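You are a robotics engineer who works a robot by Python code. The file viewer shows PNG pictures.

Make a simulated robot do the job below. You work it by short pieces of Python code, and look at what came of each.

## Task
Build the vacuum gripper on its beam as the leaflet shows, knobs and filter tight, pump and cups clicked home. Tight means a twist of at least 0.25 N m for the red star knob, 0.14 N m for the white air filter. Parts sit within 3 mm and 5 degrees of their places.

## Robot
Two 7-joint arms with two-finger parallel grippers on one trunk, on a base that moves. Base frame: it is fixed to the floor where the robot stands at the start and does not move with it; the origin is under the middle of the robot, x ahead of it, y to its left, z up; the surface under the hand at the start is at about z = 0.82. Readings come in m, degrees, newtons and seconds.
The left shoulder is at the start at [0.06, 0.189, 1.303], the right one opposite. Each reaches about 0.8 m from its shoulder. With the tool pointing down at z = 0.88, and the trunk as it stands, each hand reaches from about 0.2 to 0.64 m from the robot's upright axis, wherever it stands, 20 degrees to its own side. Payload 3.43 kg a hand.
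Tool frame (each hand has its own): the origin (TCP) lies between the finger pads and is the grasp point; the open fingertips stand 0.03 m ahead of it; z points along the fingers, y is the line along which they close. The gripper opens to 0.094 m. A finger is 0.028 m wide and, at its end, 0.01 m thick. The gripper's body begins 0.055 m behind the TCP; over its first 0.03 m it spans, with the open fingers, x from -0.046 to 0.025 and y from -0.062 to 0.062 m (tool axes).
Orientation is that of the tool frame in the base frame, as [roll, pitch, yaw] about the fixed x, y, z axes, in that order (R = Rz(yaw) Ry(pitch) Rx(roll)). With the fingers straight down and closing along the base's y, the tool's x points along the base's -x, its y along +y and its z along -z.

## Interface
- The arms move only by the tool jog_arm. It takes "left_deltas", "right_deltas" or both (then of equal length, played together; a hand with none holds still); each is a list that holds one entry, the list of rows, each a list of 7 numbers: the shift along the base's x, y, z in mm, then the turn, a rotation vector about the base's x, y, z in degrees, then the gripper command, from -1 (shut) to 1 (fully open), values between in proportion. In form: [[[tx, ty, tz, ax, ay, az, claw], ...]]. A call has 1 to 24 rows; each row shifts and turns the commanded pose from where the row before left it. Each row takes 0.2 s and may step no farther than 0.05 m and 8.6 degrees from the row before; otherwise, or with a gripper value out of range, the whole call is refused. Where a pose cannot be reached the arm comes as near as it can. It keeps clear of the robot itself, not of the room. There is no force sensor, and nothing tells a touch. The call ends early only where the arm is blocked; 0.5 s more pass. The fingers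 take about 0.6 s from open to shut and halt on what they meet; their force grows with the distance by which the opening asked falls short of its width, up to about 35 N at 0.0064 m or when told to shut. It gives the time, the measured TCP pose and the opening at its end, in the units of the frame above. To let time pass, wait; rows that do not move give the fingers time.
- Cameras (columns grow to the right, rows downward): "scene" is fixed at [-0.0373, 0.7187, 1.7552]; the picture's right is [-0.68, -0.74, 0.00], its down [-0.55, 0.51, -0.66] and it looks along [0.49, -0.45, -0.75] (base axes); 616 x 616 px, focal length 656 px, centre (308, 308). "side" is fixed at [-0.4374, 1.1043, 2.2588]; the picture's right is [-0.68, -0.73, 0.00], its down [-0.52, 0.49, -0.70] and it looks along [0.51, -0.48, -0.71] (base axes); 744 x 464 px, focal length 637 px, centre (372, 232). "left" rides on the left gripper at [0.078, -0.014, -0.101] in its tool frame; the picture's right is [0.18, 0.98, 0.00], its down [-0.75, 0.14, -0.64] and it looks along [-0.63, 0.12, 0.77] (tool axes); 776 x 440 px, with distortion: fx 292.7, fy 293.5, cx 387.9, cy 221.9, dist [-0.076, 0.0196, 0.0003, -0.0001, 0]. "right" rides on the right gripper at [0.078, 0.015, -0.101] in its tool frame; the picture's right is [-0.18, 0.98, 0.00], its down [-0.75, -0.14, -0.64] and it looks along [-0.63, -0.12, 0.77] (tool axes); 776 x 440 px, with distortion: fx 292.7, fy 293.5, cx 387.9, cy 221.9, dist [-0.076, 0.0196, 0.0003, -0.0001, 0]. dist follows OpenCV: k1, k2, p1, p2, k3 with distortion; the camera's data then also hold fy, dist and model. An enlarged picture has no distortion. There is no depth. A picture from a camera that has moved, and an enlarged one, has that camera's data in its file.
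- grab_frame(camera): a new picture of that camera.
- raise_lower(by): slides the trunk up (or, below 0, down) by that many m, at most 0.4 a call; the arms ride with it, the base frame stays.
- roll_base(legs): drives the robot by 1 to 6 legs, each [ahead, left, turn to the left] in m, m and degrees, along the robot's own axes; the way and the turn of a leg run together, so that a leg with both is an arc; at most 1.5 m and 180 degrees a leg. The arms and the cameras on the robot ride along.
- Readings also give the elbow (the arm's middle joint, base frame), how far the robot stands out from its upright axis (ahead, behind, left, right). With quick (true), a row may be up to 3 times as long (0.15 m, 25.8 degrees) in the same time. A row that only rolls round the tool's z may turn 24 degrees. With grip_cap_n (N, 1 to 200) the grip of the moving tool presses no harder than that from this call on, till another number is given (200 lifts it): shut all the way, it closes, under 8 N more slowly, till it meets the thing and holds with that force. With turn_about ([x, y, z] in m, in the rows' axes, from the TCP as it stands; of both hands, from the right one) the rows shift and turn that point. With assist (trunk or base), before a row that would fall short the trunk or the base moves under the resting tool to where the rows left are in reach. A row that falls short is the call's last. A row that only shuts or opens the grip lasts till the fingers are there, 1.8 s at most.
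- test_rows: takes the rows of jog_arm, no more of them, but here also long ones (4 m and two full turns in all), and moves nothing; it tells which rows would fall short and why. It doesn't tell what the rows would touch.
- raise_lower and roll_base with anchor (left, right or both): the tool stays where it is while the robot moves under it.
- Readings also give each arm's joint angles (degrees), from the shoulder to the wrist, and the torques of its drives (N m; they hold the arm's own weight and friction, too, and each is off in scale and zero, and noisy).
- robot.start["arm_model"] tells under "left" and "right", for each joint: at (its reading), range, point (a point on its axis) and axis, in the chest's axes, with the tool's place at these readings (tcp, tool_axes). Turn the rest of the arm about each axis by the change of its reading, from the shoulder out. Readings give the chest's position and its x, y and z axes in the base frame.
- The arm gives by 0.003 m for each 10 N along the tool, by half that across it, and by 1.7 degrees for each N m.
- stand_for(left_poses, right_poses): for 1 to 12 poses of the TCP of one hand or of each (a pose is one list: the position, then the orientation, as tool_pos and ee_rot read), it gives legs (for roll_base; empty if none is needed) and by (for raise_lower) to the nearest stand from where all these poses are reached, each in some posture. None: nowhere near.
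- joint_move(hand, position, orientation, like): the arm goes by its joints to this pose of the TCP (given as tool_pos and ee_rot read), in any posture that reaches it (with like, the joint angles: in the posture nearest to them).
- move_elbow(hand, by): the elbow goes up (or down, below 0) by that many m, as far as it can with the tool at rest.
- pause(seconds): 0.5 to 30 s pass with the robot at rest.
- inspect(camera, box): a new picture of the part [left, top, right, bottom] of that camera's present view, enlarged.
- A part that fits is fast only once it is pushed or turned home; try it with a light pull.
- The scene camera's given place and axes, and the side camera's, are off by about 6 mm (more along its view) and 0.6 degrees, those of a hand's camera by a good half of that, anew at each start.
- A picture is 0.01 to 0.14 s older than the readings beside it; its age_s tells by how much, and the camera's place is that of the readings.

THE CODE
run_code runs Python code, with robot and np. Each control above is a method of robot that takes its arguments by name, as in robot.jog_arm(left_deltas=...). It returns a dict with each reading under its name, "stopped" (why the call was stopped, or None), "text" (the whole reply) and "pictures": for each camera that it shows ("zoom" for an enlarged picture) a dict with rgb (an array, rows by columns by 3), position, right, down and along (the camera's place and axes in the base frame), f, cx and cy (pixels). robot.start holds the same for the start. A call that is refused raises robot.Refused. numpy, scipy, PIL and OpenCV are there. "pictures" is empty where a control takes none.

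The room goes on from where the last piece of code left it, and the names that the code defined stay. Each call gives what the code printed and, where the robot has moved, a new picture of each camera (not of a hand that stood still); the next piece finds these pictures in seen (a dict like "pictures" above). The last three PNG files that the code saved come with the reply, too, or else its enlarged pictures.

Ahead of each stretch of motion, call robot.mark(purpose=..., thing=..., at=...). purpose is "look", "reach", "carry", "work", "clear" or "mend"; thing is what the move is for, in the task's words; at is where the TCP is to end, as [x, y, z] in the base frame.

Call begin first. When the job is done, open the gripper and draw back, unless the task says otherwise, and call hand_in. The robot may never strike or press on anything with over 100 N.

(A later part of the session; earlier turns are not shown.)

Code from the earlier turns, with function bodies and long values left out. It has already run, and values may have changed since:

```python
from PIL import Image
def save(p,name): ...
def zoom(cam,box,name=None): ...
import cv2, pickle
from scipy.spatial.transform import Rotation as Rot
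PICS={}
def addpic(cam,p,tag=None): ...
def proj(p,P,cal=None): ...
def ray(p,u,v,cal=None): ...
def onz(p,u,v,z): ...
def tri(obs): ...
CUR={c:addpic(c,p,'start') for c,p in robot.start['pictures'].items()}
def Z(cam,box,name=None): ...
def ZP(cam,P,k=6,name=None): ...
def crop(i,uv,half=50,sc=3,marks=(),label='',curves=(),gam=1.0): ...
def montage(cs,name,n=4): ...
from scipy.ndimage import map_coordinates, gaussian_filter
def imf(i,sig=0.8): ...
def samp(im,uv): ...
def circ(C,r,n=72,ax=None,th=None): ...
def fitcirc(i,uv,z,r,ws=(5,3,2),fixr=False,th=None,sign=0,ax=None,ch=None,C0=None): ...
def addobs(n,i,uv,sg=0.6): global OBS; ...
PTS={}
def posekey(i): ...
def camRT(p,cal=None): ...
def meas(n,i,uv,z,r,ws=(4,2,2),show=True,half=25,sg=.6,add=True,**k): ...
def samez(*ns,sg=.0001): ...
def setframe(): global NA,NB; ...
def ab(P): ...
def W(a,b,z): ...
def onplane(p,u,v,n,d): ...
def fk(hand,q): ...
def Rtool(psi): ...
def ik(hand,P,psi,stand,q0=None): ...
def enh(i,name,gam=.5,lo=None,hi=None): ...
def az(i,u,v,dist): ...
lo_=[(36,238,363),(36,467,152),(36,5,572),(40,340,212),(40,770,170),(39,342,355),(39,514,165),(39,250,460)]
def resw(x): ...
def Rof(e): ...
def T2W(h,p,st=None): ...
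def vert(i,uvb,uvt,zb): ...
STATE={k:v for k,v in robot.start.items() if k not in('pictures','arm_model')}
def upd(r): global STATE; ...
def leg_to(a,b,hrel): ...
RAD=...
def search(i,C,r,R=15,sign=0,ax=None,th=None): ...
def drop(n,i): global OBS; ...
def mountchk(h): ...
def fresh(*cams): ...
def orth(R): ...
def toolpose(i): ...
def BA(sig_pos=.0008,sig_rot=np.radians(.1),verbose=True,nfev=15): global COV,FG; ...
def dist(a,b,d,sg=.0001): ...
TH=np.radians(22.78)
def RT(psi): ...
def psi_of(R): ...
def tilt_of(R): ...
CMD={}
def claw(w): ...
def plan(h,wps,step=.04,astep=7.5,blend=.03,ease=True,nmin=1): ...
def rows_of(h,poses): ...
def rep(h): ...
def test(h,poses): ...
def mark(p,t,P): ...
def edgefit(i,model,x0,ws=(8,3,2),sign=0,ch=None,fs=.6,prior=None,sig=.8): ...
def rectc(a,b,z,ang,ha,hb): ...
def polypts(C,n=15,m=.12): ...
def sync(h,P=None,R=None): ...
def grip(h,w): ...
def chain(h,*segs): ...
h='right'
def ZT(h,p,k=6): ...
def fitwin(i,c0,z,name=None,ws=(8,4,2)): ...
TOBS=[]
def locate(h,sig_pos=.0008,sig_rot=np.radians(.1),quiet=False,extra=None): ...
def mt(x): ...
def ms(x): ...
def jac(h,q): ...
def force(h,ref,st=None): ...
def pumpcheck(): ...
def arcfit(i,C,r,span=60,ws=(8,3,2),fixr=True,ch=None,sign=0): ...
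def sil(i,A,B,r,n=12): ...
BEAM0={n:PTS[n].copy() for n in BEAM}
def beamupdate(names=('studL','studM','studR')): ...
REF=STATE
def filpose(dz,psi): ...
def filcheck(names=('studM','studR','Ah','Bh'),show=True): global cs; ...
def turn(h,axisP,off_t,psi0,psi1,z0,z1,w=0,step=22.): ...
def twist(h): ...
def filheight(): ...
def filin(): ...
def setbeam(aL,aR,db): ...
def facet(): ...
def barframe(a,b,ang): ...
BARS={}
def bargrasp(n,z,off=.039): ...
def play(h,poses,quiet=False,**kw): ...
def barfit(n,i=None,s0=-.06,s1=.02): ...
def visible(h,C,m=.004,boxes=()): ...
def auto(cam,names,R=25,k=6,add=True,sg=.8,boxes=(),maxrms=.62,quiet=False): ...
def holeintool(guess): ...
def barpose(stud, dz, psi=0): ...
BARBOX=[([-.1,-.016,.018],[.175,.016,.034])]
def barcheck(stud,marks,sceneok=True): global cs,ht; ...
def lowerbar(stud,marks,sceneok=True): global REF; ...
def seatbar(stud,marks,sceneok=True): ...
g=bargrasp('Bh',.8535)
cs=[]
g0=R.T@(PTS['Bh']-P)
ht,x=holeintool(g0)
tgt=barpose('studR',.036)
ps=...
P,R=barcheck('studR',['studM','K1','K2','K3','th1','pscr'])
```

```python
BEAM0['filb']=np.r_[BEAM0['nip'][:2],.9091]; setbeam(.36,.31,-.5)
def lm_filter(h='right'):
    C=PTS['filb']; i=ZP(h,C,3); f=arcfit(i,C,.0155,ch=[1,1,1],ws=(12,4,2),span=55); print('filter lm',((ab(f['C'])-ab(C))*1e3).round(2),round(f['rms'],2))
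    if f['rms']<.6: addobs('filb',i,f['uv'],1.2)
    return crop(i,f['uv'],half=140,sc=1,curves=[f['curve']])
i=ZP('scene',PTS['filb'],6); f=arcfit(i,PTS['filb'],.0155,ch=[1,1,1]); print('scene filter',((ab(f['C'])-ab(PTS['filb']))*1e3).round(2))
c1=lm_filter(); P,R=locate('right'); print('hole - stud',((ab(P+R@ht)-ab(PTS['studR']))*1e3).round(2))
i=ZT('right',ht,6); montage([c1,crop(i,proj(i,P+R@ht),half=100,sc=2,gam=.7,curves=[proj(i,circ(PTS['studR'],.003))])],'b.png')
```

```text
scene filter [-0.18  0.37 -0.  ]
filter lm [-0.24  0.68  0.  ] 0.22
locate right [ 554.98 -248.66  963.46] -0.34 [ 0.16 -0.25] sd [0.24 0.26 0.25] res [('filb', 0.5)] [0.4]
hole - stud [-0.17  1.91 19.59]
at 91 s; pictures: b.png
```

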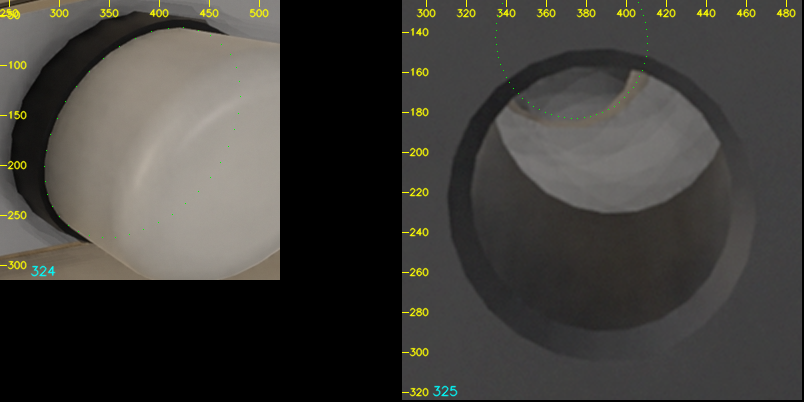

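```python
def barcheck(stud,marks,sceneok=True):
    global ht,cs
    cs=[]
    auto('right',[m for m in marks if m!='filb'],boxes=BARBOX)
    if 'filb' in marks: cs.append(lm_filter())
    P,R=locate('right',quiet=True)
    ht_,x=holeintool(ht)
    if sceneok:
        ht=ht_
        C=P+R@ht; i=ZP('scene',C,6); f=fitcirc(i,search(i,C,.0045,8),C[2],.0045,ws=(2.5,2),fixr=True); print('scene hole - hand estimate',((ab(f['C'])-ab(C))*1e3).round(2),round(f['rms'],2))
        cs.append(crop(i,f['uv'],half=30,sc=2,curves=[f['curve']],gam=.6))
        if f['rms']<.45: TOBS.append((i,posekey(CUR['right']),ht.copy(),*f['uv'],.8))
    P,R=locate('right'); d=(ab(P+R@ht)-ab(PTS[stud]))*1e3
    print('hole - stud',d[:2].round(2),'underside above beam',round(((P+R@ht)[2]-.013-.8951)*1e3,2),'bar yaw',round(psi_of(R)-x[1],2))
    montage([cv2.resize(c,(160,160)) for c in cs],'a.png',8); return P,R
def lowerbar(stud,marks,sceneok=True):
    global REF
    sync(h); REF=STATE; mark('carry','bar',barpose(stud,0))
    play(h,[(barpose(stud,z),RT(0),0) for z in(.033,.030,.027,.0245,.022)]); F=force(h,REF); fresh('right','scene')
    P,R=barcheck(stud,marks,sceneok); zz=(P+R@ht)[2]-.013-.8951
    return zz,F
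zz,F=lowerbar('studR',['filb'])
if zz<.0245 and F[2]<5:
    zz,F=seatbar('studR',['filb'],False)
```

```text
sync right actual-cmd [-0.14  1.71 -1.38] [-0.17 -0.24 -0.34]
t=92.6 right cmd [ 555.2 -250.4  950.8] 0.0 read-cmd [ 0.9 -2.4 -0. ] 0.1 [0.2 0.3] w 0.0298 q [15.7, 32.8, 47.5, 101.3, -9.5, -1.8, 19.2] tau [1.68, -10.32, -6.51, -0.26, -0.03, 0.2, 0.28]
  force on tool (a,b,z) [ 2.3  0.8 -0.6] Mz -0.01 dtau [ 0.08  0.44  0.6   0.9   0.11  0.15 -0.13]
right 
filter lm [-0.55 -0.31  0.  ] 0.22
hole in tool [39.43 -0.09 20.74] edges: y,yaw,z,pitch [-0.11 -0.1  20.87 -0.14] 0.15
scene hole - hand estimate [-0.4   1.77  0.  ] 0.21
locate right [ 555.54 -251.81  950.22] 0.14 [0.14 0.29] sd [0.23 0.27 0.27] res [('filb', 0.5)] [0.9]
hole - stud [ 0.39 -1.36] underside above beam 21.28 bar yaw 0.24
t=94.2 right cmd [ 555.2 -250.4  927.8] 0.0 read-cmd [-1.4 -1.3  0.3] 0.1 [0.1 0.2] w 0.0298 q [15.4, 33.7, 53.8, 93.9, -8.1, -1.4, 18.0] tau [1.48, -10.52, -6.3, -0.59, -0.04, -0.03, 0.32]
  force on tool (a,b,z) [ 2.1 -0.1  0.6] Mz 0.01 dtau [-0.12  0.24  0.81  0.57  0.1  -0.08 -0.09]
right 
filter lm [0.95 0.46 0.  ] 0.24
hole in tool [39.44 -0.07 20.74] edges: y,yaw,z,pitch [-0.24  0.09 17.12  6.86] 0.24
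locate right [ 555.26 -250.78  928.64] 0.12 [0.01 0.17] sd [0.22 0.44 0.52] res [('filb', 0.1)] []
hole - stud [ 0.06 -0.37] underside above beam -0.21 bar yaw 0.04
at 94 s; pictures: scene, right, side, a.png
```

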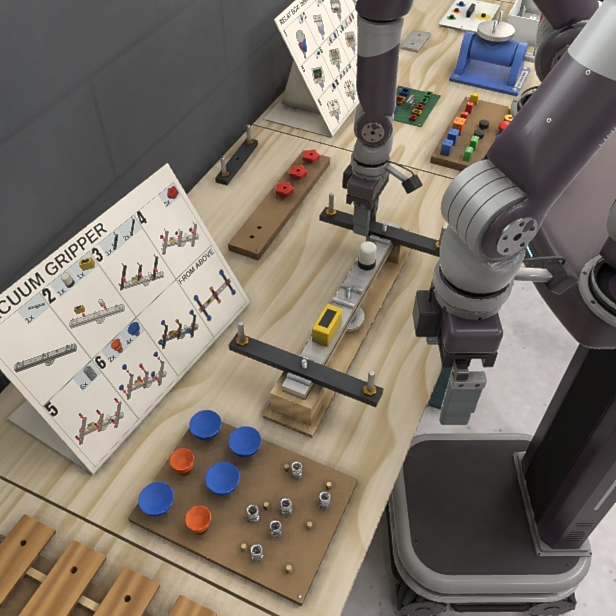

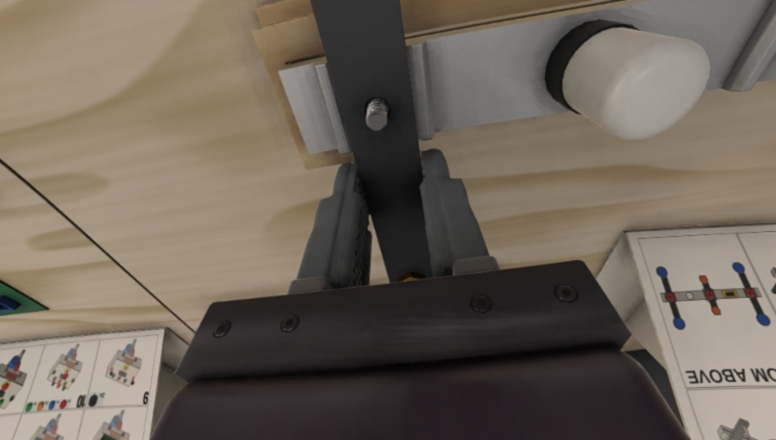

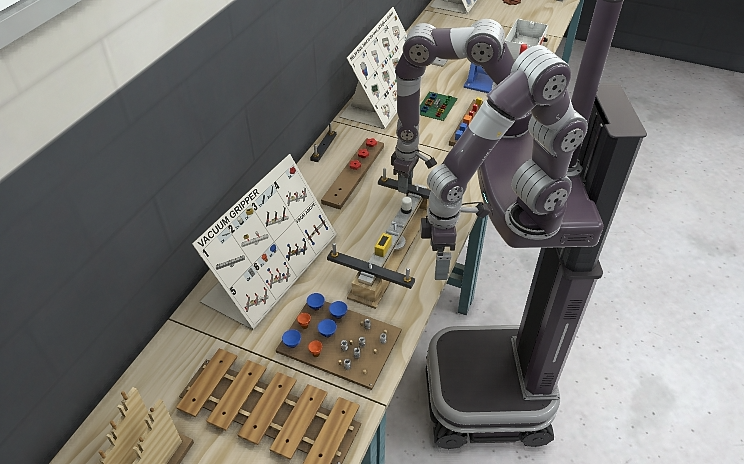

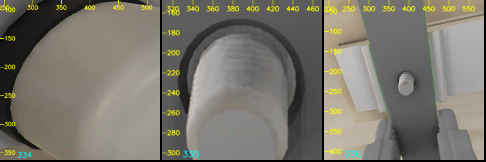

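```python
mark('clear','long bar',CMD[h]['P']+[0,0,.06])
play(h,grip(h,.048),quiet=True)
tgt=W(.765,-.325,.99)
ps=plan(h,[(CMD[h]['P']+[0,0,.068],2,.05),(W(.62,-.275,1.012),25,.05),(tgt,94,.05)],blend=.025,step=.032,astep=8.2); test(h,ps)
mark('reach','short bar',W(.893,-.385,.99))
r=play(h,ps)
hd=np.radians(STATE['robot x, y, heading'][2])-TH
da,db=.128,-.06; leg=[float(da*np.cos(hd)+db*np.sin(hd)),float(-da*np.sin(hd)+db*np.cos(hd)),0.]; print(leg)
def drive(legs):
    r=upd(robot.roll_base(legs=legs))
    print([l_ for l_ in r['text'].split('\n') if not l_.startswith(('left','right','chest a','stands','trunk'))])
    fresh()
    for hh in('left','right'):
        P,R=locate(hh); CMD[hh]['P']=P;CMD[hh]['R']=R
    return r
r=drive([leg])
cs=[]; auto('right',['Sh','K1','K2','K3','th1','pscr']); P,R=locate('right'); montage(cs,'a.png',6)
```

```text
15 rows: every row is in reach
t=99.6 right cmd [ 765. -325.  990.] 94.0 read-cmd [-1.4 -1.3  0.6] 0.2 [-0.01  0.1 ] w 0.0497 q [28.6, 62.8, 5.8, 77.5, 0.2, 34.0, -97.4] tau [1.3, -15.02, -9.33, -3.03, -0.12, 0.0, 0.39]
[0.08966210600178637, -0.1092918420895376, 0.0]
['time: 101.5', 'robot x, y, heading: [0.3375, -0.0946, 48.4]', 'chest position: [0.34, -0.0944, 1.3037]']
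locate left [ 414.52  170.99 1197.79] 25.66 [-0.12 -0.11] sd [0.61 0.62 0.57] res [] []
locate right [ 893.16 -387.34  991.85] 94.33 [-0.07  0.07] sd [0.58 0.63 0.64] res [] []
right Sh#341 rms 0.46 d[0.2 0.3]; K1#342 rms 0.63 d[-0.7  0.3] REJ; K2#343 rms 0.41 d[-0.6  0.1]
locate right [ 893.22 -387.32  990.83] 94.27 [-0.07  0.06] sd [0.32 0.3  0.24] res [('Sh', 0.5), ('K2', 0.4)] []
at 102 s; pictures: scene, right, left, side, a.png
```

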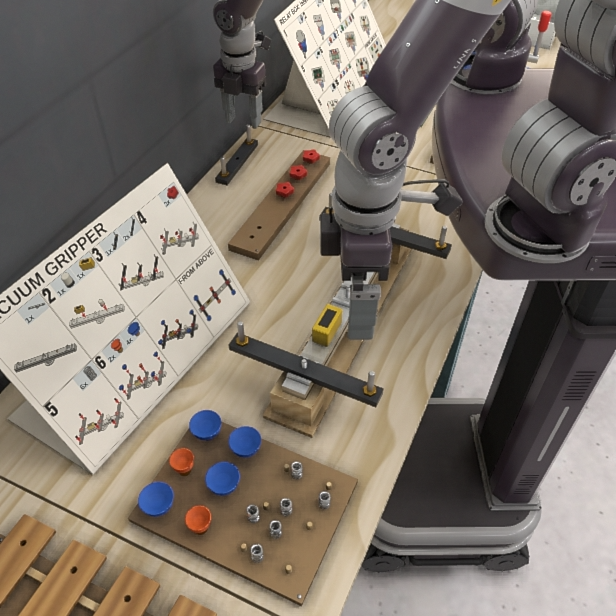

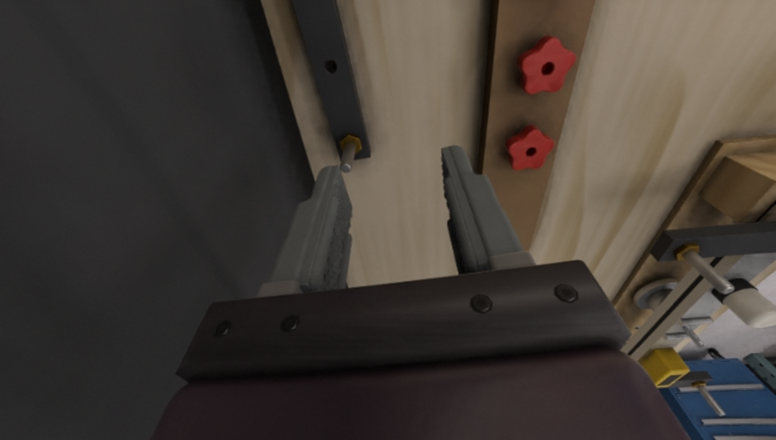

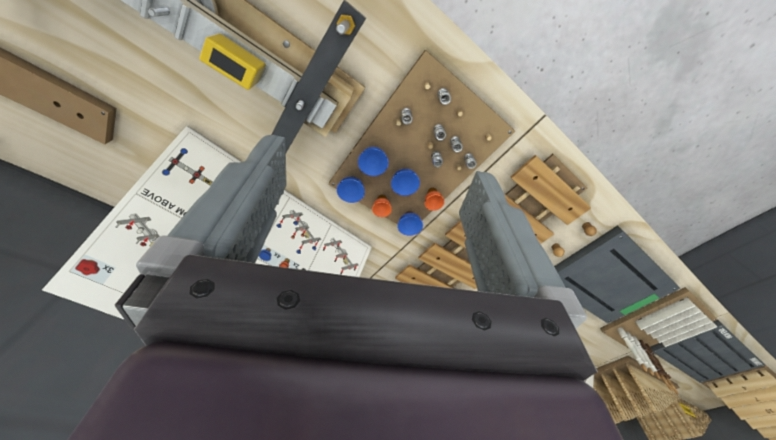

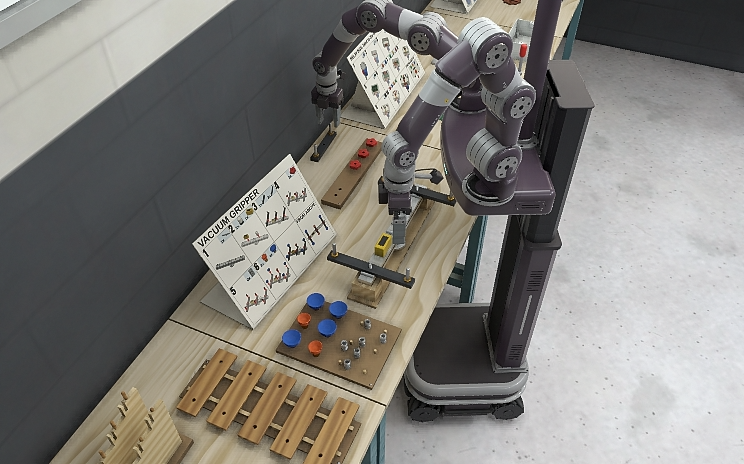

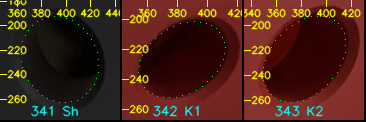

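```python
i=Z('right',[0,0,330,330]); 
im=np.clip((gaussian_filter(np.asarray(PICS[i]['rgb']).astype(np.float32),(2,2,0))-25)/45,0,1)*255; im=im.astype(np.uint8).copy()
for a_,col in((1.0,(255,0,0)),(1.016,(0,255,0)),(1.03,(0,0,255))):
    zl=np.mean([onplane(ii,u,v,NA,a_)[2] for ii,u,v in lo_ if PICS[ii]['cam']=='scene'])
    for q in proj(i,np.array([W(a_,b,zl) for b in np.arange(-.48,.1,.01)])): cv2.circle(im,(int(q[0]),int(q[1])),1,col,-1)
Image.fromarray(im).save('a.png')
P,R=toolpose(CUR['right'])
for uv in[(177,374),(631,335)]:
    t,d=ray(CUR['right'],*uv); o=R.T@(t-P); dd=R.T@d; print('rail corner',(o+dd*(.025-o[0])/dd[0])*1e3)
j=ZP('scene',P+[0,0,.08],4); enh(j,'b.png',gam=.7)
```

```text
rail corner [ 25.     -44.2629 -75.7073]
rail corner [ 25.      45.714  -75.5713]
at 102 s; pictures: a.png, b.png
```

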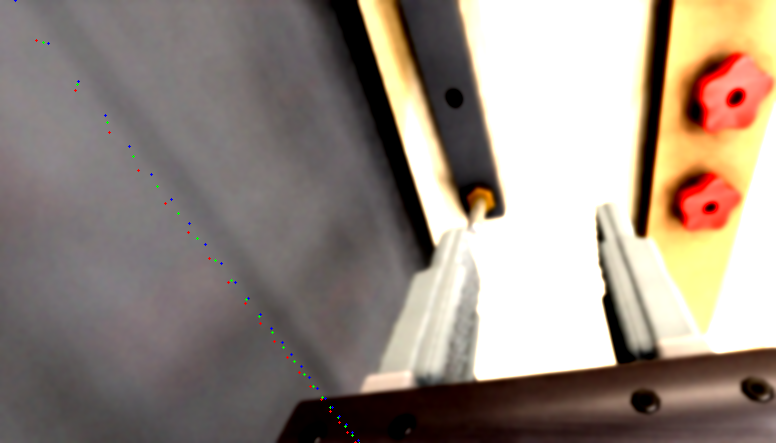

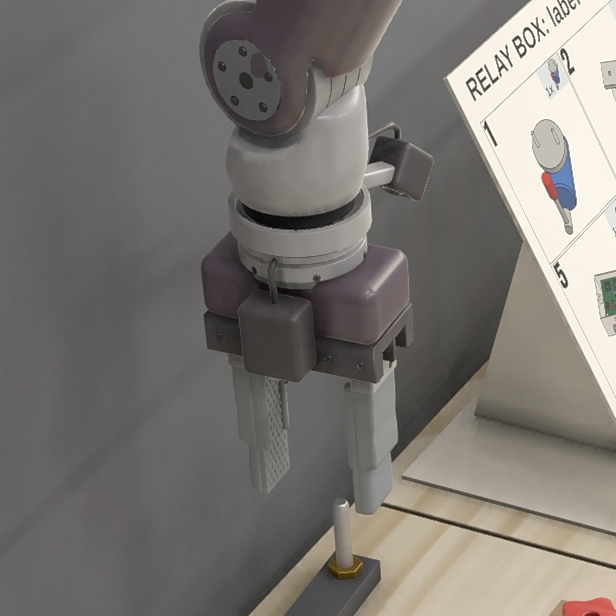

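```python
sync(h)
tgt=bargrasp('Sh',.888,.038)
ps=chain(h,lambda:plan(h,[(tgt+[0,0,.05],BARS['Sh'],.05),(tgt+[0,0,.012],BARS['Sh'],.05)],step=.03,blend=.02),lambda:plan(h,[(tgt,None,None)],step=.007,ease=False))
test(h,ps+[(tgt-[0,0,.035],ps[-1][1],.05)])
mark('reach','short bar',tgt-[0,0,.0345])
play(h,ps); fresh('right','scene')
cs=[]; auto('right',['Sh','K1','K2']); P,R=locate('right'); montage(cs,'a.png',6)
assert np.linalg.norm(P-tgt)<.005
sync(h); g=bargrasp('Sh',.8535,.038)
play(h,chain(h,lambda:plan(h,[(g,BARS['Sh'],.044)],step=.014),lambda:grip(h,0))); fresh('right','scene')
cs=[]; o=auto('scene',['Sh'],R=6,add=False)
auto('right',['Sh','K1','K2']); P,R=locate('right')
g0=R.T@(PTS['Sh']-P); g0[2]=P[2]-.8334
ht,x=holeintool(g0); montage([cv2.resize(c,(160,160)) for c in cs],'a.png',8)
```

```text
sync right actual-cmd [ 0.07  0.02 -1.01] [-0.01  0.   -0.06]
9 rows: every row is in reach
t=103.6 right cmd [ 936.4 -381.8  888. ] 93.9 read-cmd [-1.4  0.2 -0.4] -0.2 [ 0.01 -0.1 ] w 0.0497 q [27.7, 89.0, 0.0, 49.5, -0.2, 41.3, -95.6] tau [1.01, -16.43, -9.96, -3.57, -0.08, -0.06, 0.4]
right Sh#348 rms 0.49 d[-0.4  0.4]; K1#349 rms 0.30 d[-1.9  0.5]; K2#350 rms 0.23 d[-1.4  0.2]
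locate right [ 935.31 -381.08  888.89] 93.73 [ 0.03 -0.16] sd [0.21 0.21 0.2 ] res [('Sh', 0.7), ('K1', 2.7), ('K2', 1.1)] []
sync right actual-cmd [-1.13  0.76  0.89] [-0.14 -0.09 -0.15]
t=105.6 right cmd [ 936.4 -381.8  853.5] 93.9 read-cmd [-0.5 -2.5 -1.1] -0.1 [-0.21  0.09] w 0.0297 q [27.9, 98.8, -2.7, 39.5, 0.2, 44.4, -96.2] tau [1.25, -17.17, -9.56, -3.27, 0.0, -0.17, 0.36]
scene Sh#353 rms 0.42 d[-0.   5.6]
right Sh#354 rms 0.19 d[-0.7 -1.3]; K1#355 rms 0.43 d[ 1.7 -1.9]
locate right [ 936.2  -381.66  852.67] 93.96 [-0.17  0.1 ] sd [0.19 0.21 0.24] res [('Sh', 1.2), ('K1', 0.5)] []
hole in tool [38.38 -0.1  19.27] edges: y,yaw,z,pitch [-0.19 -0.17 18.95 -0.65] 0.18
at 106 s; pictures: scene, right, side, a.png
```

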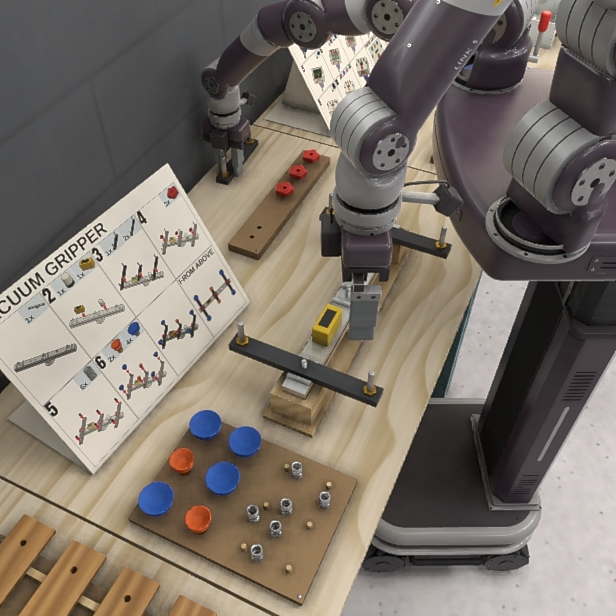

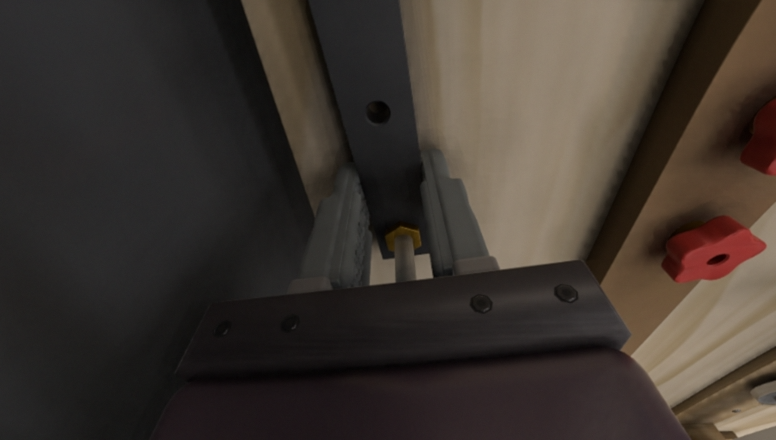

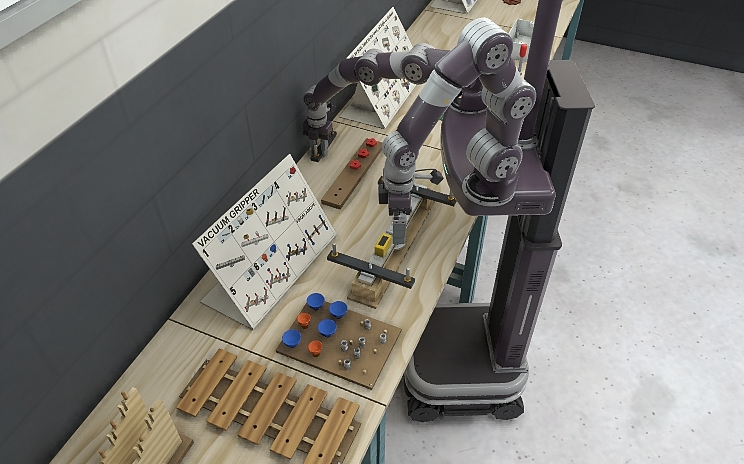

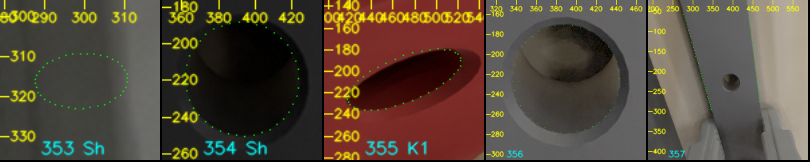

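```python
sync(h)
tgt=W(.678,-.14,1.012)
ps=plan(h,[(CMD[h]['P']+[0,0,.06],93,None),(W(.885,-.35,.985),80,None),(tgt,0,None)],blend=.025,step=.035,astep=8.2); test(h,ps)
mark('carry','short bar',W(.555,-.07,1.012))
play(h,ps)
hd=np.radians(STATE['robot x, y, heading'][2])-TH
da,db=-.122,.07; leg=[float(da*np.cos(hd)+db*np.sin(hd)),float(-da*np.sin(hd)+db*np.cos(hd)),0.]
r=drive([leg])
cs=[]; 
i=ZP('scene',PTS['studL'],6); 
for n in('studL',): 
    f=fitcirc(i,search(i,BEAM0[n],.003,5),BEAM0[n][2],.003,ws=(2,1.5),fixr=True); print((ab(f['C'])-ab(BEAM0[n]))*1e3)
P,R=barcheck('studM',['studM','studL','studR','dome','filb'])
```

```text
sync right actual-cmd [-0.24  0.18 -0.83] [0.02 0.19 0.08]
16 rows: every row is in reach
t=109.8 right cmd [ 678. -140. 1012.] -0.0 read-cmd [ 0.8 -0.7  0.3] 0.0 [ 0.2 -0.1] w 0.0297 q [-14.0, 38.5, 22.5, 106.6, -0.6, 12.2, 40.2] tau [1.36, -12.37, -7.88, -1.73, -0.12, 0.0, 0.43]
['time: 111.8', 'robot x, y, heading: [0.1977, -0.0753, 48.5]', 'chest position: [0.1956, -0.0797, 1.3042]']
locate left [ 288.31  241.12 1196.9 ] 25.58 [-0.05 -0.17] sd [0.61 0.64 0.61] res [] []
locate right [ 554.09  -69.81 1011.9 ] 0.01 [ 0.2  -0.14] sd [0.58 0.58 0.76] res [] []
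[ 0.3674 -0.4949  0.    ]
right studL#363 rms 0.26 d[ 0.7 -0.7]; studR#364 rms 0.09 d[1.  0.1]
filter lm [0.82 0.44 0.  ] 0.24
hole in tool [38.41 -0.14 19.27] edges: y,yaw,z,pitch [-0.19 -0.19 19.24 -0.46] 0.02
scene hole - hand estimate [-0.08 -0.45 -0.  ] 0.16
locate right [ 553.2   -69.94 1012.37] -0.01 [ 0.18 -0.05] sd [0.24 0.29 0.09] res [('studL', 0.1), ('studR', 0.4), ('filb', 1.2)] [0.7]
hole - stud [-0.75  0.65] underside above beam 84.88 bar yaw 0.18
at 112 s; pictures: scene, right, left, side, a.png
```

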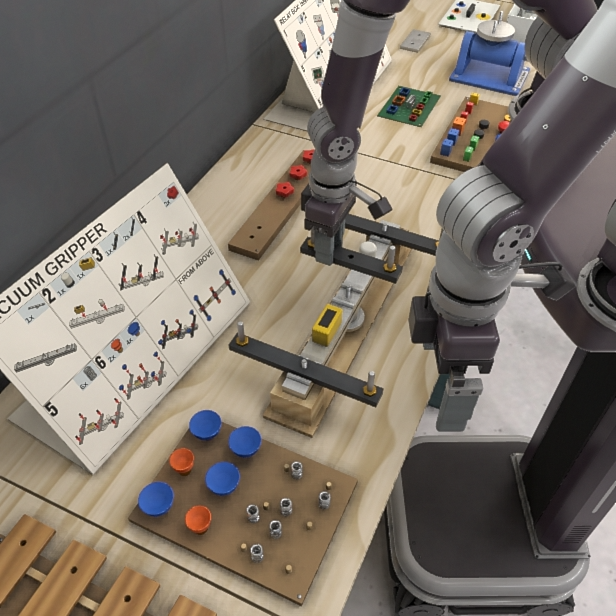

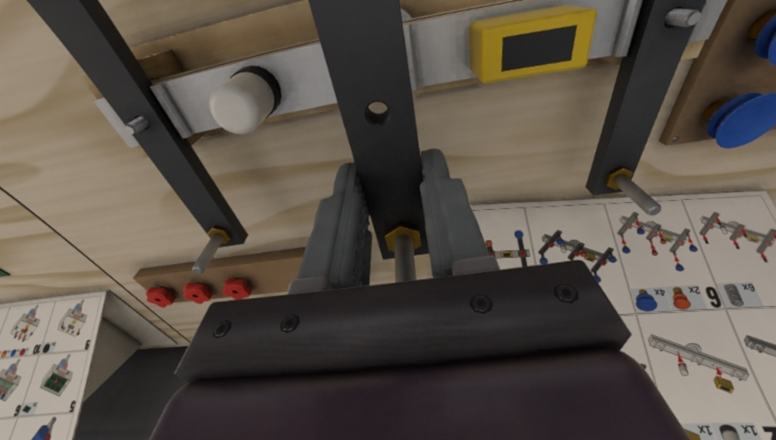

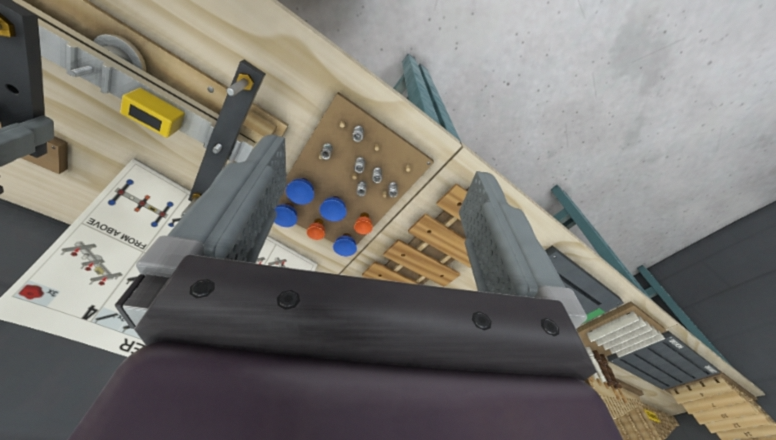

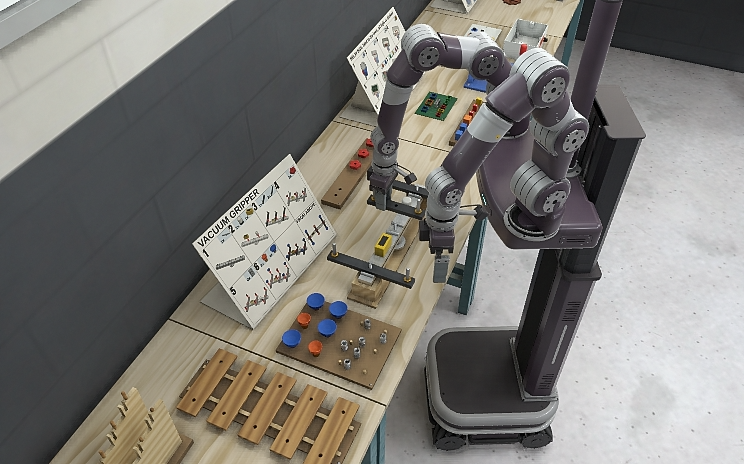

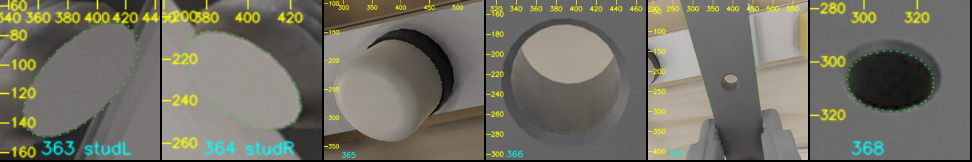

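```python
ZW=.9314
i=ZP('scene',W(.5155,.019,ZW),6); x,q=fitwin(i,(.5155,.019),ZW)
Cq=rectc(x[0]/1e3,x[1]/1e3,ZW,x[2],.009,.02)
for k in range(4): PTS['pq%d'%k]=Cq[k]; BEAM0['pq%d'%k]=Cq[k]-NA*.00035+NB*.0005
def lm_pump(h='right'):
    C=np.mean([PTS['pq%d'%k] for k in range(4)],0); i=ZP(h,C,2.5); c0=ab(C)
    m=lambda x:polypts(rectc(x[0]/1e3,x[1]/1e3,x[3]/1e3,x[2],.009,.02))
    x,rms,q=edgefit(i,m,[c0[0]*1e3,c0[1]*1e3,0,ZW*1e3],ws=(14,4,2),ch=[1,1,0],sign=-1); print('pump lm',(x-[c0[0]*1e3,c0[1]*1e3,0,ZW*1e3]).round(2),round(rms,2))
    Cc=rectc(x[0]/1e3,x[1]/1e3,x[3]/1e3,x[2],.009,.02)
    if rms<.4:
        for k in range(4): addobs('pq%d'%k,i,proj(i,Cc[k]),1.)
    return crop(i,proj(i,C),half=160,sc=1,curves=[q])
def landmarks(h,marks,boxes=()):
    auto(h,[m for m in marks if m not in('filb','pump')],boxes=boxes)
    if 'filb' in marks and visible(h,PTS['filb'],.012,boxes): cs.append(lm_filter(h))
    if 'pump' in marks and all(visible(h,PTS['pq%d'%k],.002,boxes) for k in range(4)): cs.append(lm_pump(h))
def barcheck(stud,marks,sceneok=True):
    global ht,cs
    cs=[]; landmarks('right',marks,BARBOX)
    P,R=locate('right',quiet=True)
    ht_,x=holeintool(ht)
    if sceneok:
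        ht=ht_
        C=P+R@ht; i=ZP('scene',C,6); f=fitcirc(i,search(i,C,.0045,8),C[2],.0045,ws=(2.5,2),fixr=True); print('scene hole - hand estimate',((ab(f['C'])-ab(C))*1e3).round(2),round(f['rms'],2))
        cs.append(crop(i,f['uv'],half=30,sc=2,curves=[f['curve']],gam=.6))
        if f['rms']<.45: TOBS.append((i,posekey(CUR['right']),ht.copy(),*f['uv'],.8))
    P,R=locate('right'); d=(ab(P+R@ht)-ab(PTS[stud]))*1e3
    print('hole - stud',d[:2].round(2),'underside above beam',round(((P+R@ht)[2]-.013-.8951)*1e3,2),'bar yaw',round(psi_of(R)-x[1],2))
    montage([cv2.resize(c,(160,160)) for c in cs],'a.png',8); return P,R
sync(h); mark('carry','short bar',barpose('studM',0))
play(h,[(barpose('studM',z),RT(0),0) for z in(.07,.055,.045,.039,.035)]); fresh('right','scene')
MK=['filb','pump','dome','studR']
P,R=barcheck('studM',MK)
assert np.linalg.norm((P+R@ht-PTS['studM'])[:2])<.003
zz,F=lowerbar('studM',MK)
if zz<.0245 and F[2]<5:
    zz,F=seatbar('studM',MK,False)
```

```text
369 [515.4636  19.1757   0.0183   8.9252  19.9625] 0.03
sync right actual-cmd [-0.9  -0.13  0.46] [ 0.08  0.05 -0.02]
t=113.3 right cmd [554.  -70.6 962.4] 0.0 read-cmd [ 2.  -2.4 -1.1] 0.0 [ 0.2 -0.1] w 0.0297 q [-13.6, 46.6, 24.8, 101.1, -0.9, 7.3, 40.2] tau [1.38, -13.15, -7.63, -1.29, -0.02, 0.05, 0.34]
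right studR#372 rms 0.23 d[0.2 0. ]
filter lm [0.01 0.35 0.  ] 0.12
pump lm [ 0.11 -0.09  0.11 -0.61] 0.05
hole in tool [38.4  -0.17 19.27] edges: y,yaw,z,pitch [-0.17 -0.22 19.13 -0.36] 0.11
scene hole - hand estimate [ 0.03 -0.22  0.  ] 0.17
locate right [555.17 -72.13 961.24] -0.01 [0.14 0.02] sd [0.18 0.22 0.12] res [('studR', 0.4), ('filb', 1.6), ('pq0', 0.2), ('pq1', 0.3), ('pq2', 0.2), ('pq3', 0.0)] [0.4]
hole - stud [ 1.22 -1.54] underside above beam 33.78 bar yaw 0.21
sync right actual-cmd [ 1.16 -1.53 -1.12] [ 0.07 -0.12 -0.01]
t=114.7 right cmd [554.  -70.6 949.4] 0.0 read-cmd [-0.2  0.6  0.7] 0.0 [ 0.1 -0.2] w 0.0297 q [-14.2, 48.4, 25.1, 99.8, -1.3, 6.6, 41.0] tau [0.79, -12.51, -7.48, -1.33, -0.02, -0.05, 0.45]
  force on tool (a,b,z) [ 0.7 -1.5  2. ] Mz 0.05 dtau [-0.59  0.64  0.15 -0.04  0.   -0.1   0.11]
right studR#380 rms 0.26 d[-0.8  0.5]
filter lm [-1.03  0.76  0.  ] 0.02
pump lm [-1.03  0.21  0.17 -0.59] 0.23
hole in tool [38.37 -0.23 19.27] edges: y,yaw,z,pitch [-0.16 -0.23 19.09 -0.29] 0.14
scene hole - hand estimate [ 0.01 -0.31  0.  ] 0.24
locate right [553.37 -69.68 950.82] 0.05 [ 0.14 -0.03] sd [0.16 0.21 0.11] res [('studR', 0.4), ('filb', 1.7), ('pq0', 0.3), ('pq1', 0.3), ('pq2', 0.3), ('pq3', 0.0)] [0.6]
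hole - stud [-0.56  0.78] underside above beam 23.36 bar yaw 0.28
t=116.3 right cmd [554.  -70.5 926.4] 0.0 read-cmd [ 0.7 -1.1  1.4] 0.0 [ 0.1 -0.1] w 0.0297 q [-14.0, 52.5, 25.7, 96.7, -0.6, 5.1, 40.2] tau [0.8, -11.78, -7.39, -1.43, 0.1, -0.09, 0.37]
  force on tool (a,b,z) [ 0.3 -2.2  4.1] Mz 0.05 dtau [-0.58  1.37  0.24 -0.14  0.12 -0.14  0.03]
right 
filter lm [0.74 0.65 0.  ] 0.22
pump lm [ 0.71  0.25  0.1  -0.19] 0.04
hole in tool [38.37 -0.11 19.27] edges: y,yaw,z,pitch [-0.17 -0.23 19.21 -0.32] 0.13
locate right [553.85 -70.21 927.68] 0.02 [ 0.06 -0.05] sd [0.15 0.2  0.13] res [('filb', 0.2), ('pq0', 0.1), ('pq1', 0.2), ('pq2', 0.3), ('pq3', 0.2)] []
hole - stud [-0.1   0.27] underside above beam 0.28 bar yaw 0.25
at 116 s; pictures: scene, right, side, a.png
```

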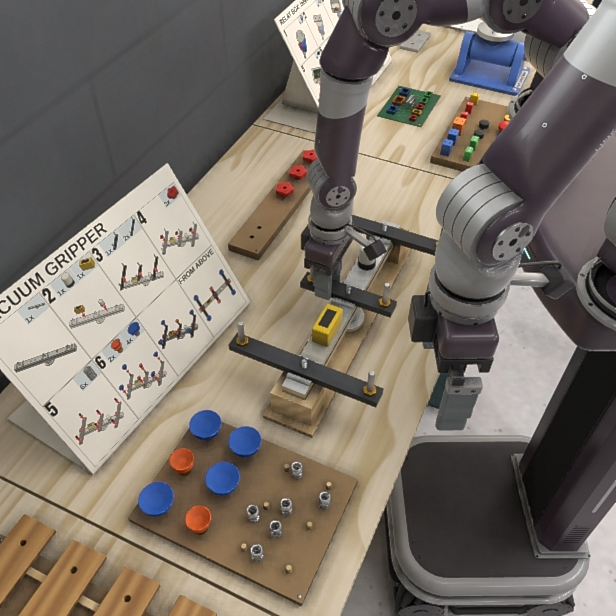

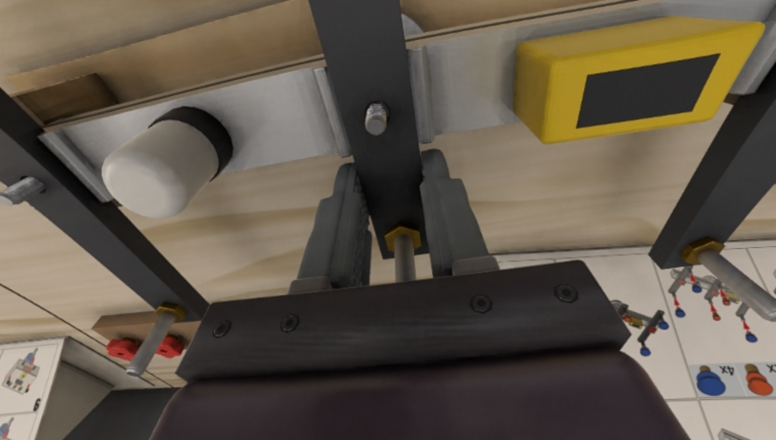

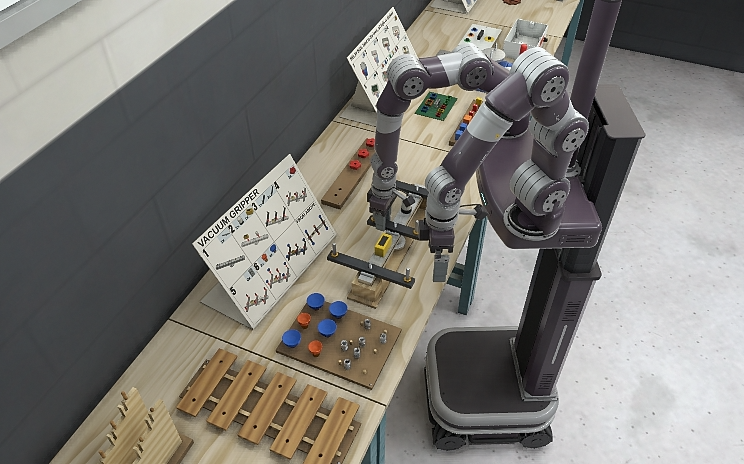

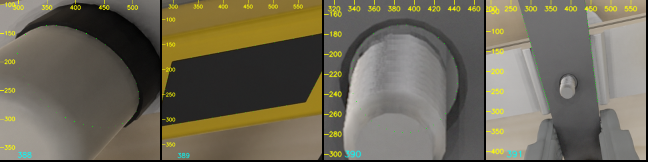

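```python
def ortho(i,C,z,half=.03,res=.0002):
    g=np.arange(-half,half,res); A,B=np.meshgrid(g,g,indexing='ij')
    Pp=np.array([C[0],C[1],z])+(-A[...,None])*NA+(-B[...,None])*NB
    im=samp(imf(i,.5),proj(i,Pp)); return np.clip(255*(im/255)**.7,0,255).astype(np.uint8).copy()   # up = +a, left = +b
ik3=[k for k,p in PICS.items() if p['cam']=='right' and 'dist' in p and abs(ab(p['position'])[0]-.82)<.03 and p['position'][2]<1.05]
print(ik3)
cs=[ortho(23,PTS['K1'],.8603),ortho(23,PTS['K2'],.8603),ortho(24,PTS['K3'],.8603)]+[ortho(k,PTS['K1'],.8603) for k in ik3[:3]]
for c in cs:
    for r_ in(15,20): cv2.circle(c,(150,150),int(r_*5),(0,255,0),1)
montage(cs,'a.png',3)
i=ZP('scene',PTS['K1'],6)
montage([crop(i,proj(i,PTS['K1']),half=80,sc=3,gam=.55,curves=[proj(i,circ([*PTS['K1'][:2],z],r_)) for z,r_ in((.8603,.02),(.8483,.02),(.8403,.008))])],'b.png')
```

```text
[151, 159]
at 116 s; pictures: a.png, b.png
```

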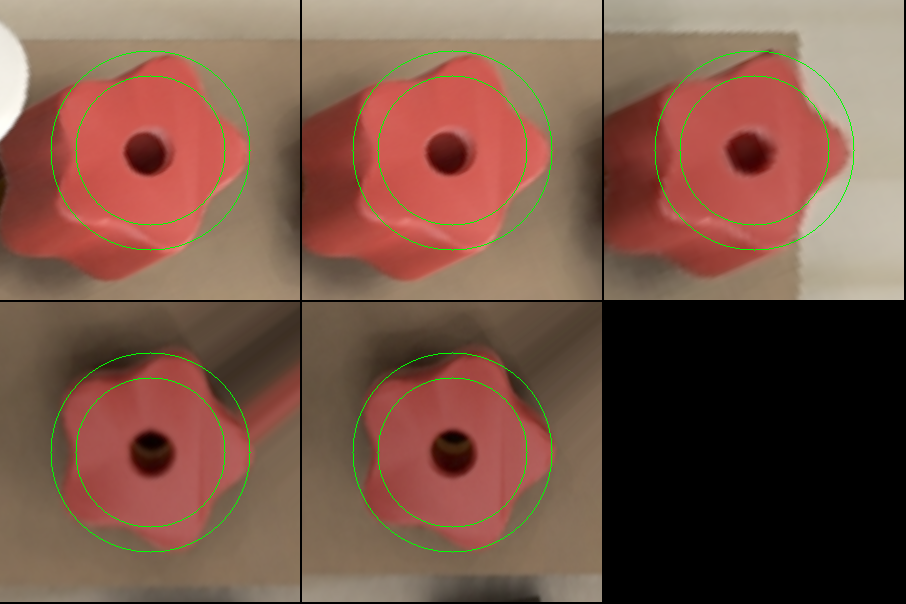

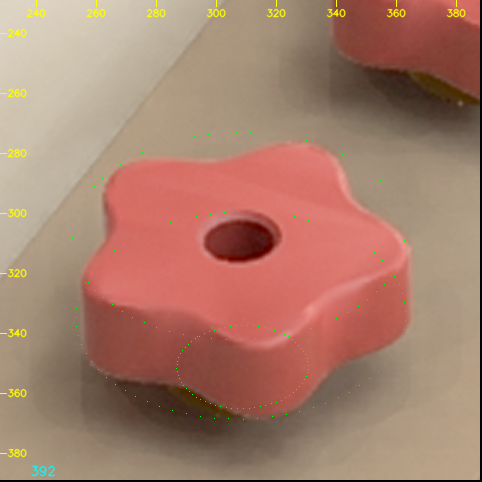

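```python
def resync(h,gain=.65):
    P,R=toolpose(CUR[h]); c=CMD[h]; d=P-c['P']; dr=Rot.from_matrix(R@c['R'].T).as_rotvec()
    print('resync',h,(ab(d)*1e3).round(2),np.degrees(dr).round(2))
    c['P']=c['P']+gain*d; c['R']=Rot.from_rotvec(dr*min(gain,.5)).as_matrix()@c['R']
def knoboff(psi,lobe):   # knob axis in the tool frame when gripped; lobe = direction of one lobe
    k=round((psi+90-lobe)/36); assert abs(psi+90-lobe-36*k)<6,(psi,lobe)
    return np.array([0,.0016 if k%2 else -.0016,0])
def knobgrasp(n,psi,z): return np.r_[PTS[n][:2],z]-RT(psi)@knoboff(psi,-90)
print(knoboff(0,-90),knoboff(108,-90))
mark('clear','short bar',CMD[h]['P']+[0,0,.06])
play(h,grip(h,.048),quiet=True)
tgt=knobgrasp('K1',108,.905)
ps=chain(h,lambda:plan(h,[(CMD[h]['P']+[0,0,.068],3,.05),(W(.60,-.12,1.012),25,.054),(W(.755,-.32,.99),95,.058),(tgt+[0,0,.014],108,.058)],blend=.025,step=.035,astep=8.2),lambda:plan(h,[(tgt,None,None)],step=.007,ease=False)); test(h,ps)
mark('reach','red star knob',tgt)
play(h,ps); fresh('right','scene')
cs=[]; auto('right',['K1','K2','th1','pscr']); P,R=locate('right'); montage(cs,'a.png',6)
i=ZP('scene',W(.515,-.07,.91),3,'b.png')
```

```text
[0.     0.0016 0.    ] [ 0.     -0.0016  0.    ]
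20 rows: every row is in reach
t=122.0 right cmd [ 773.7 -340.2  905. ] 108.0 read-cmd [ 0.3 -0.7 -0.3] 0.1 [ 0.13 -0.06] w 0.0575 q [31.3, 75.5, 10.7, 61.2, 0.1, 32.5, -113.9] tau [0.99, -15.78, -8.95, -2.91, -0.11, -0.02, 0.4]
right K1#395 rms 0.63 d[0.2 0.7] REJ; K2#396 rms 0.57 d[0.3 0.6]
locate right [ 774.93 -340.98  904.58] 108.1 [0.08 0.03] sd [0.22 0.21 0.57] res [('K2', 0.1)] []
b.png = pic 397
at 122 s; pictures: scene, right, side, a.png, b.png
```

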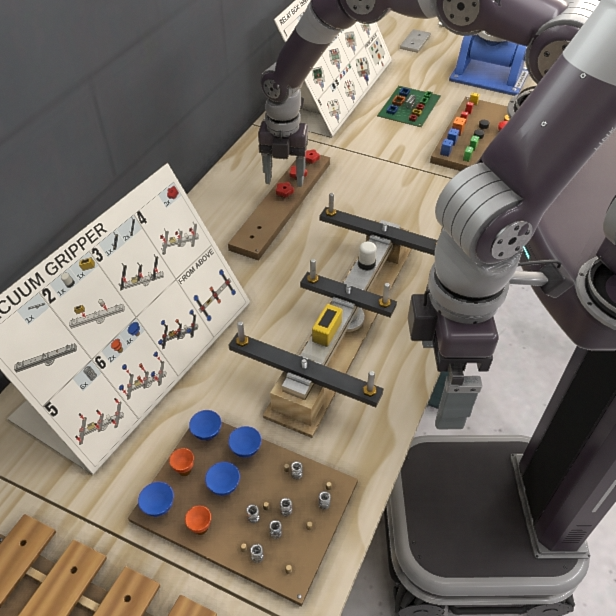

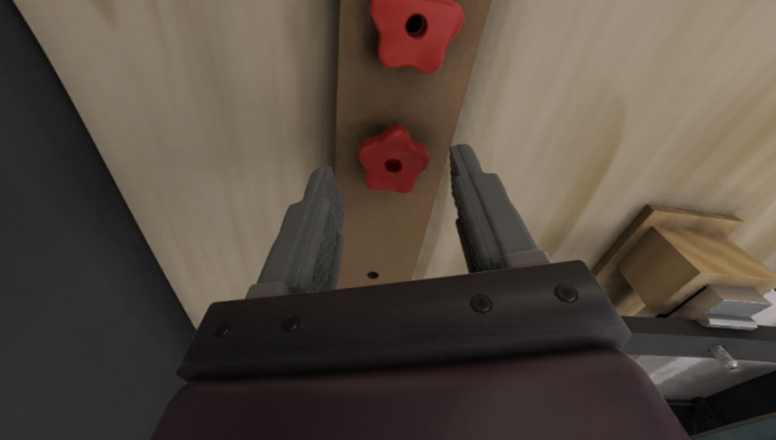

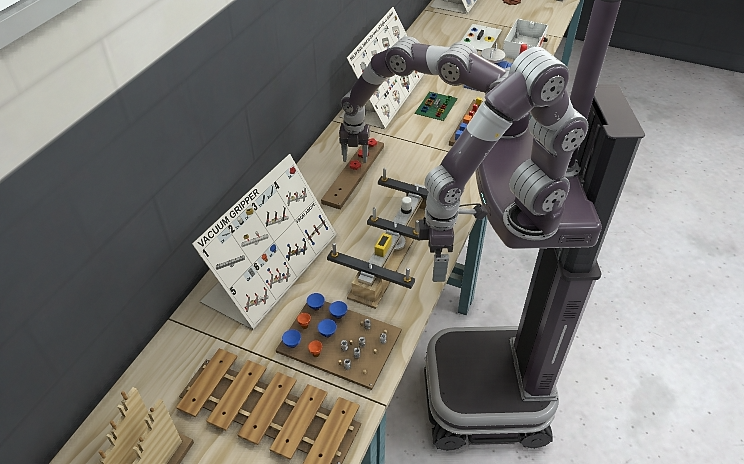

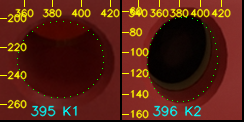

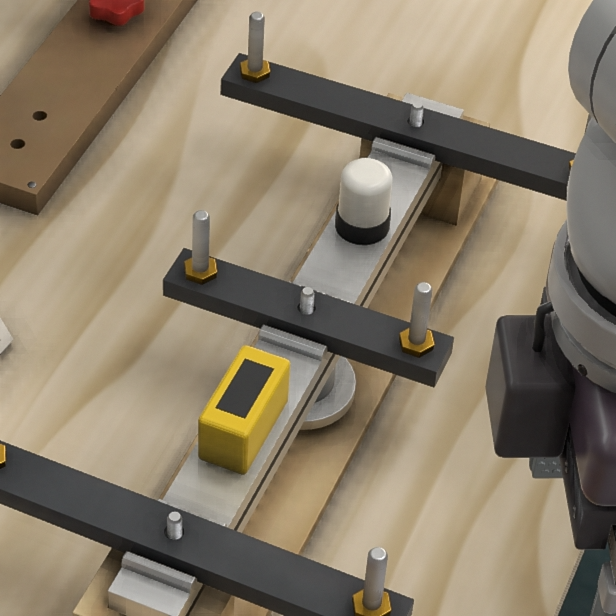

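```python
for n in('K1','K2','K3'): RAD[n]=.0043
cs=[]; auto('right',['K1'],maxrms=.8); P,R=locate('right')
resync(h); g=knobgrasp('K1',108,.8765)
mark('reach','red star knob',g)
play(h,chain(h,lambda:plan(h,[(g,108,.05)],step=.012),lambda:grip(h,0))); fresh('right','scene')
def knobintool(guess,hh='right',show=True):
    P,R=toolpose(CUR[hh]); i=ZT(hh,guess,4.5); C=P+R@guess
    f=fitcirc(i,search(i,C,.0043,25),C[2],.0043,ws=(3,2)); 
    # depth from the star's outline
    ray_t,ray_d=ray(i,*f['uv']); o=R.T@(ray_t-P); d=R.T@ray_d
    kt=o+d*(guess[2]-o[2])/d[2]
    cs.append(crop(i,proj(i,C),half=220,sc=.8,curves=[f['curve']],gam=.7))
    print('knob bore in tool',(kt*1e3).round(2),'r',round(f['r']*1e3,2),round(f['rms'],2)); return kt
cs=[]; auto('right',['K2'],maxrms=.8)
o=auto('scene',['K1'],R=8,add=False); P,R=locate('right')
kt=knobintool(np.array([0,-.0016,P[2]-.8593])); print('scene says',R.T@(o['K1']['C']-P)*1e3)
montage(cs,'a.png',6)
```

```text
right K1#398 rms 0.26 d[-0.2 -0. ]
locate right [ 775.05 -340.98  904.6 ] 108.06 [0.08 0.02] sd [0.21 0.21 0.3 ] res [('K2', 0.5), ('K1', 0.7)] []
resync right [ 1.4  -0.83 -0.4 ] [ 0.05 -0.06  0.06]
t=124.1 right cmd [ 773.7 -340.2  876.5] 108.0 read-cmd [-0.4 -0.6 -1. ] 0.1 [-0.25 -0.19] w 0.0359 q [31.1, 80.9, 10.0, 56.6, -0.4, 32.6, -113.2] tau [1.29, -15.32, -9.01, -2.96, 0.0, 0.0, 0.3]
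right K2#401 rms 0.11 d[-0.5  0.5]
scene K1#402 rms 0.14 d[-0.1  0.2]
locate right [ 773.47 -340.11  875.01] 108.14 [-0.22 -0.18] sd [0.19 0.17 0.6 ] res [('K2', 0.1)] []
knob bore in tool [ 0.16 -1.67 15.71] r 4.32 0.08
scene says [-0.1758 -1.8433 15.6587]
at 124 s; pictures: scene, right, side, a.png
```

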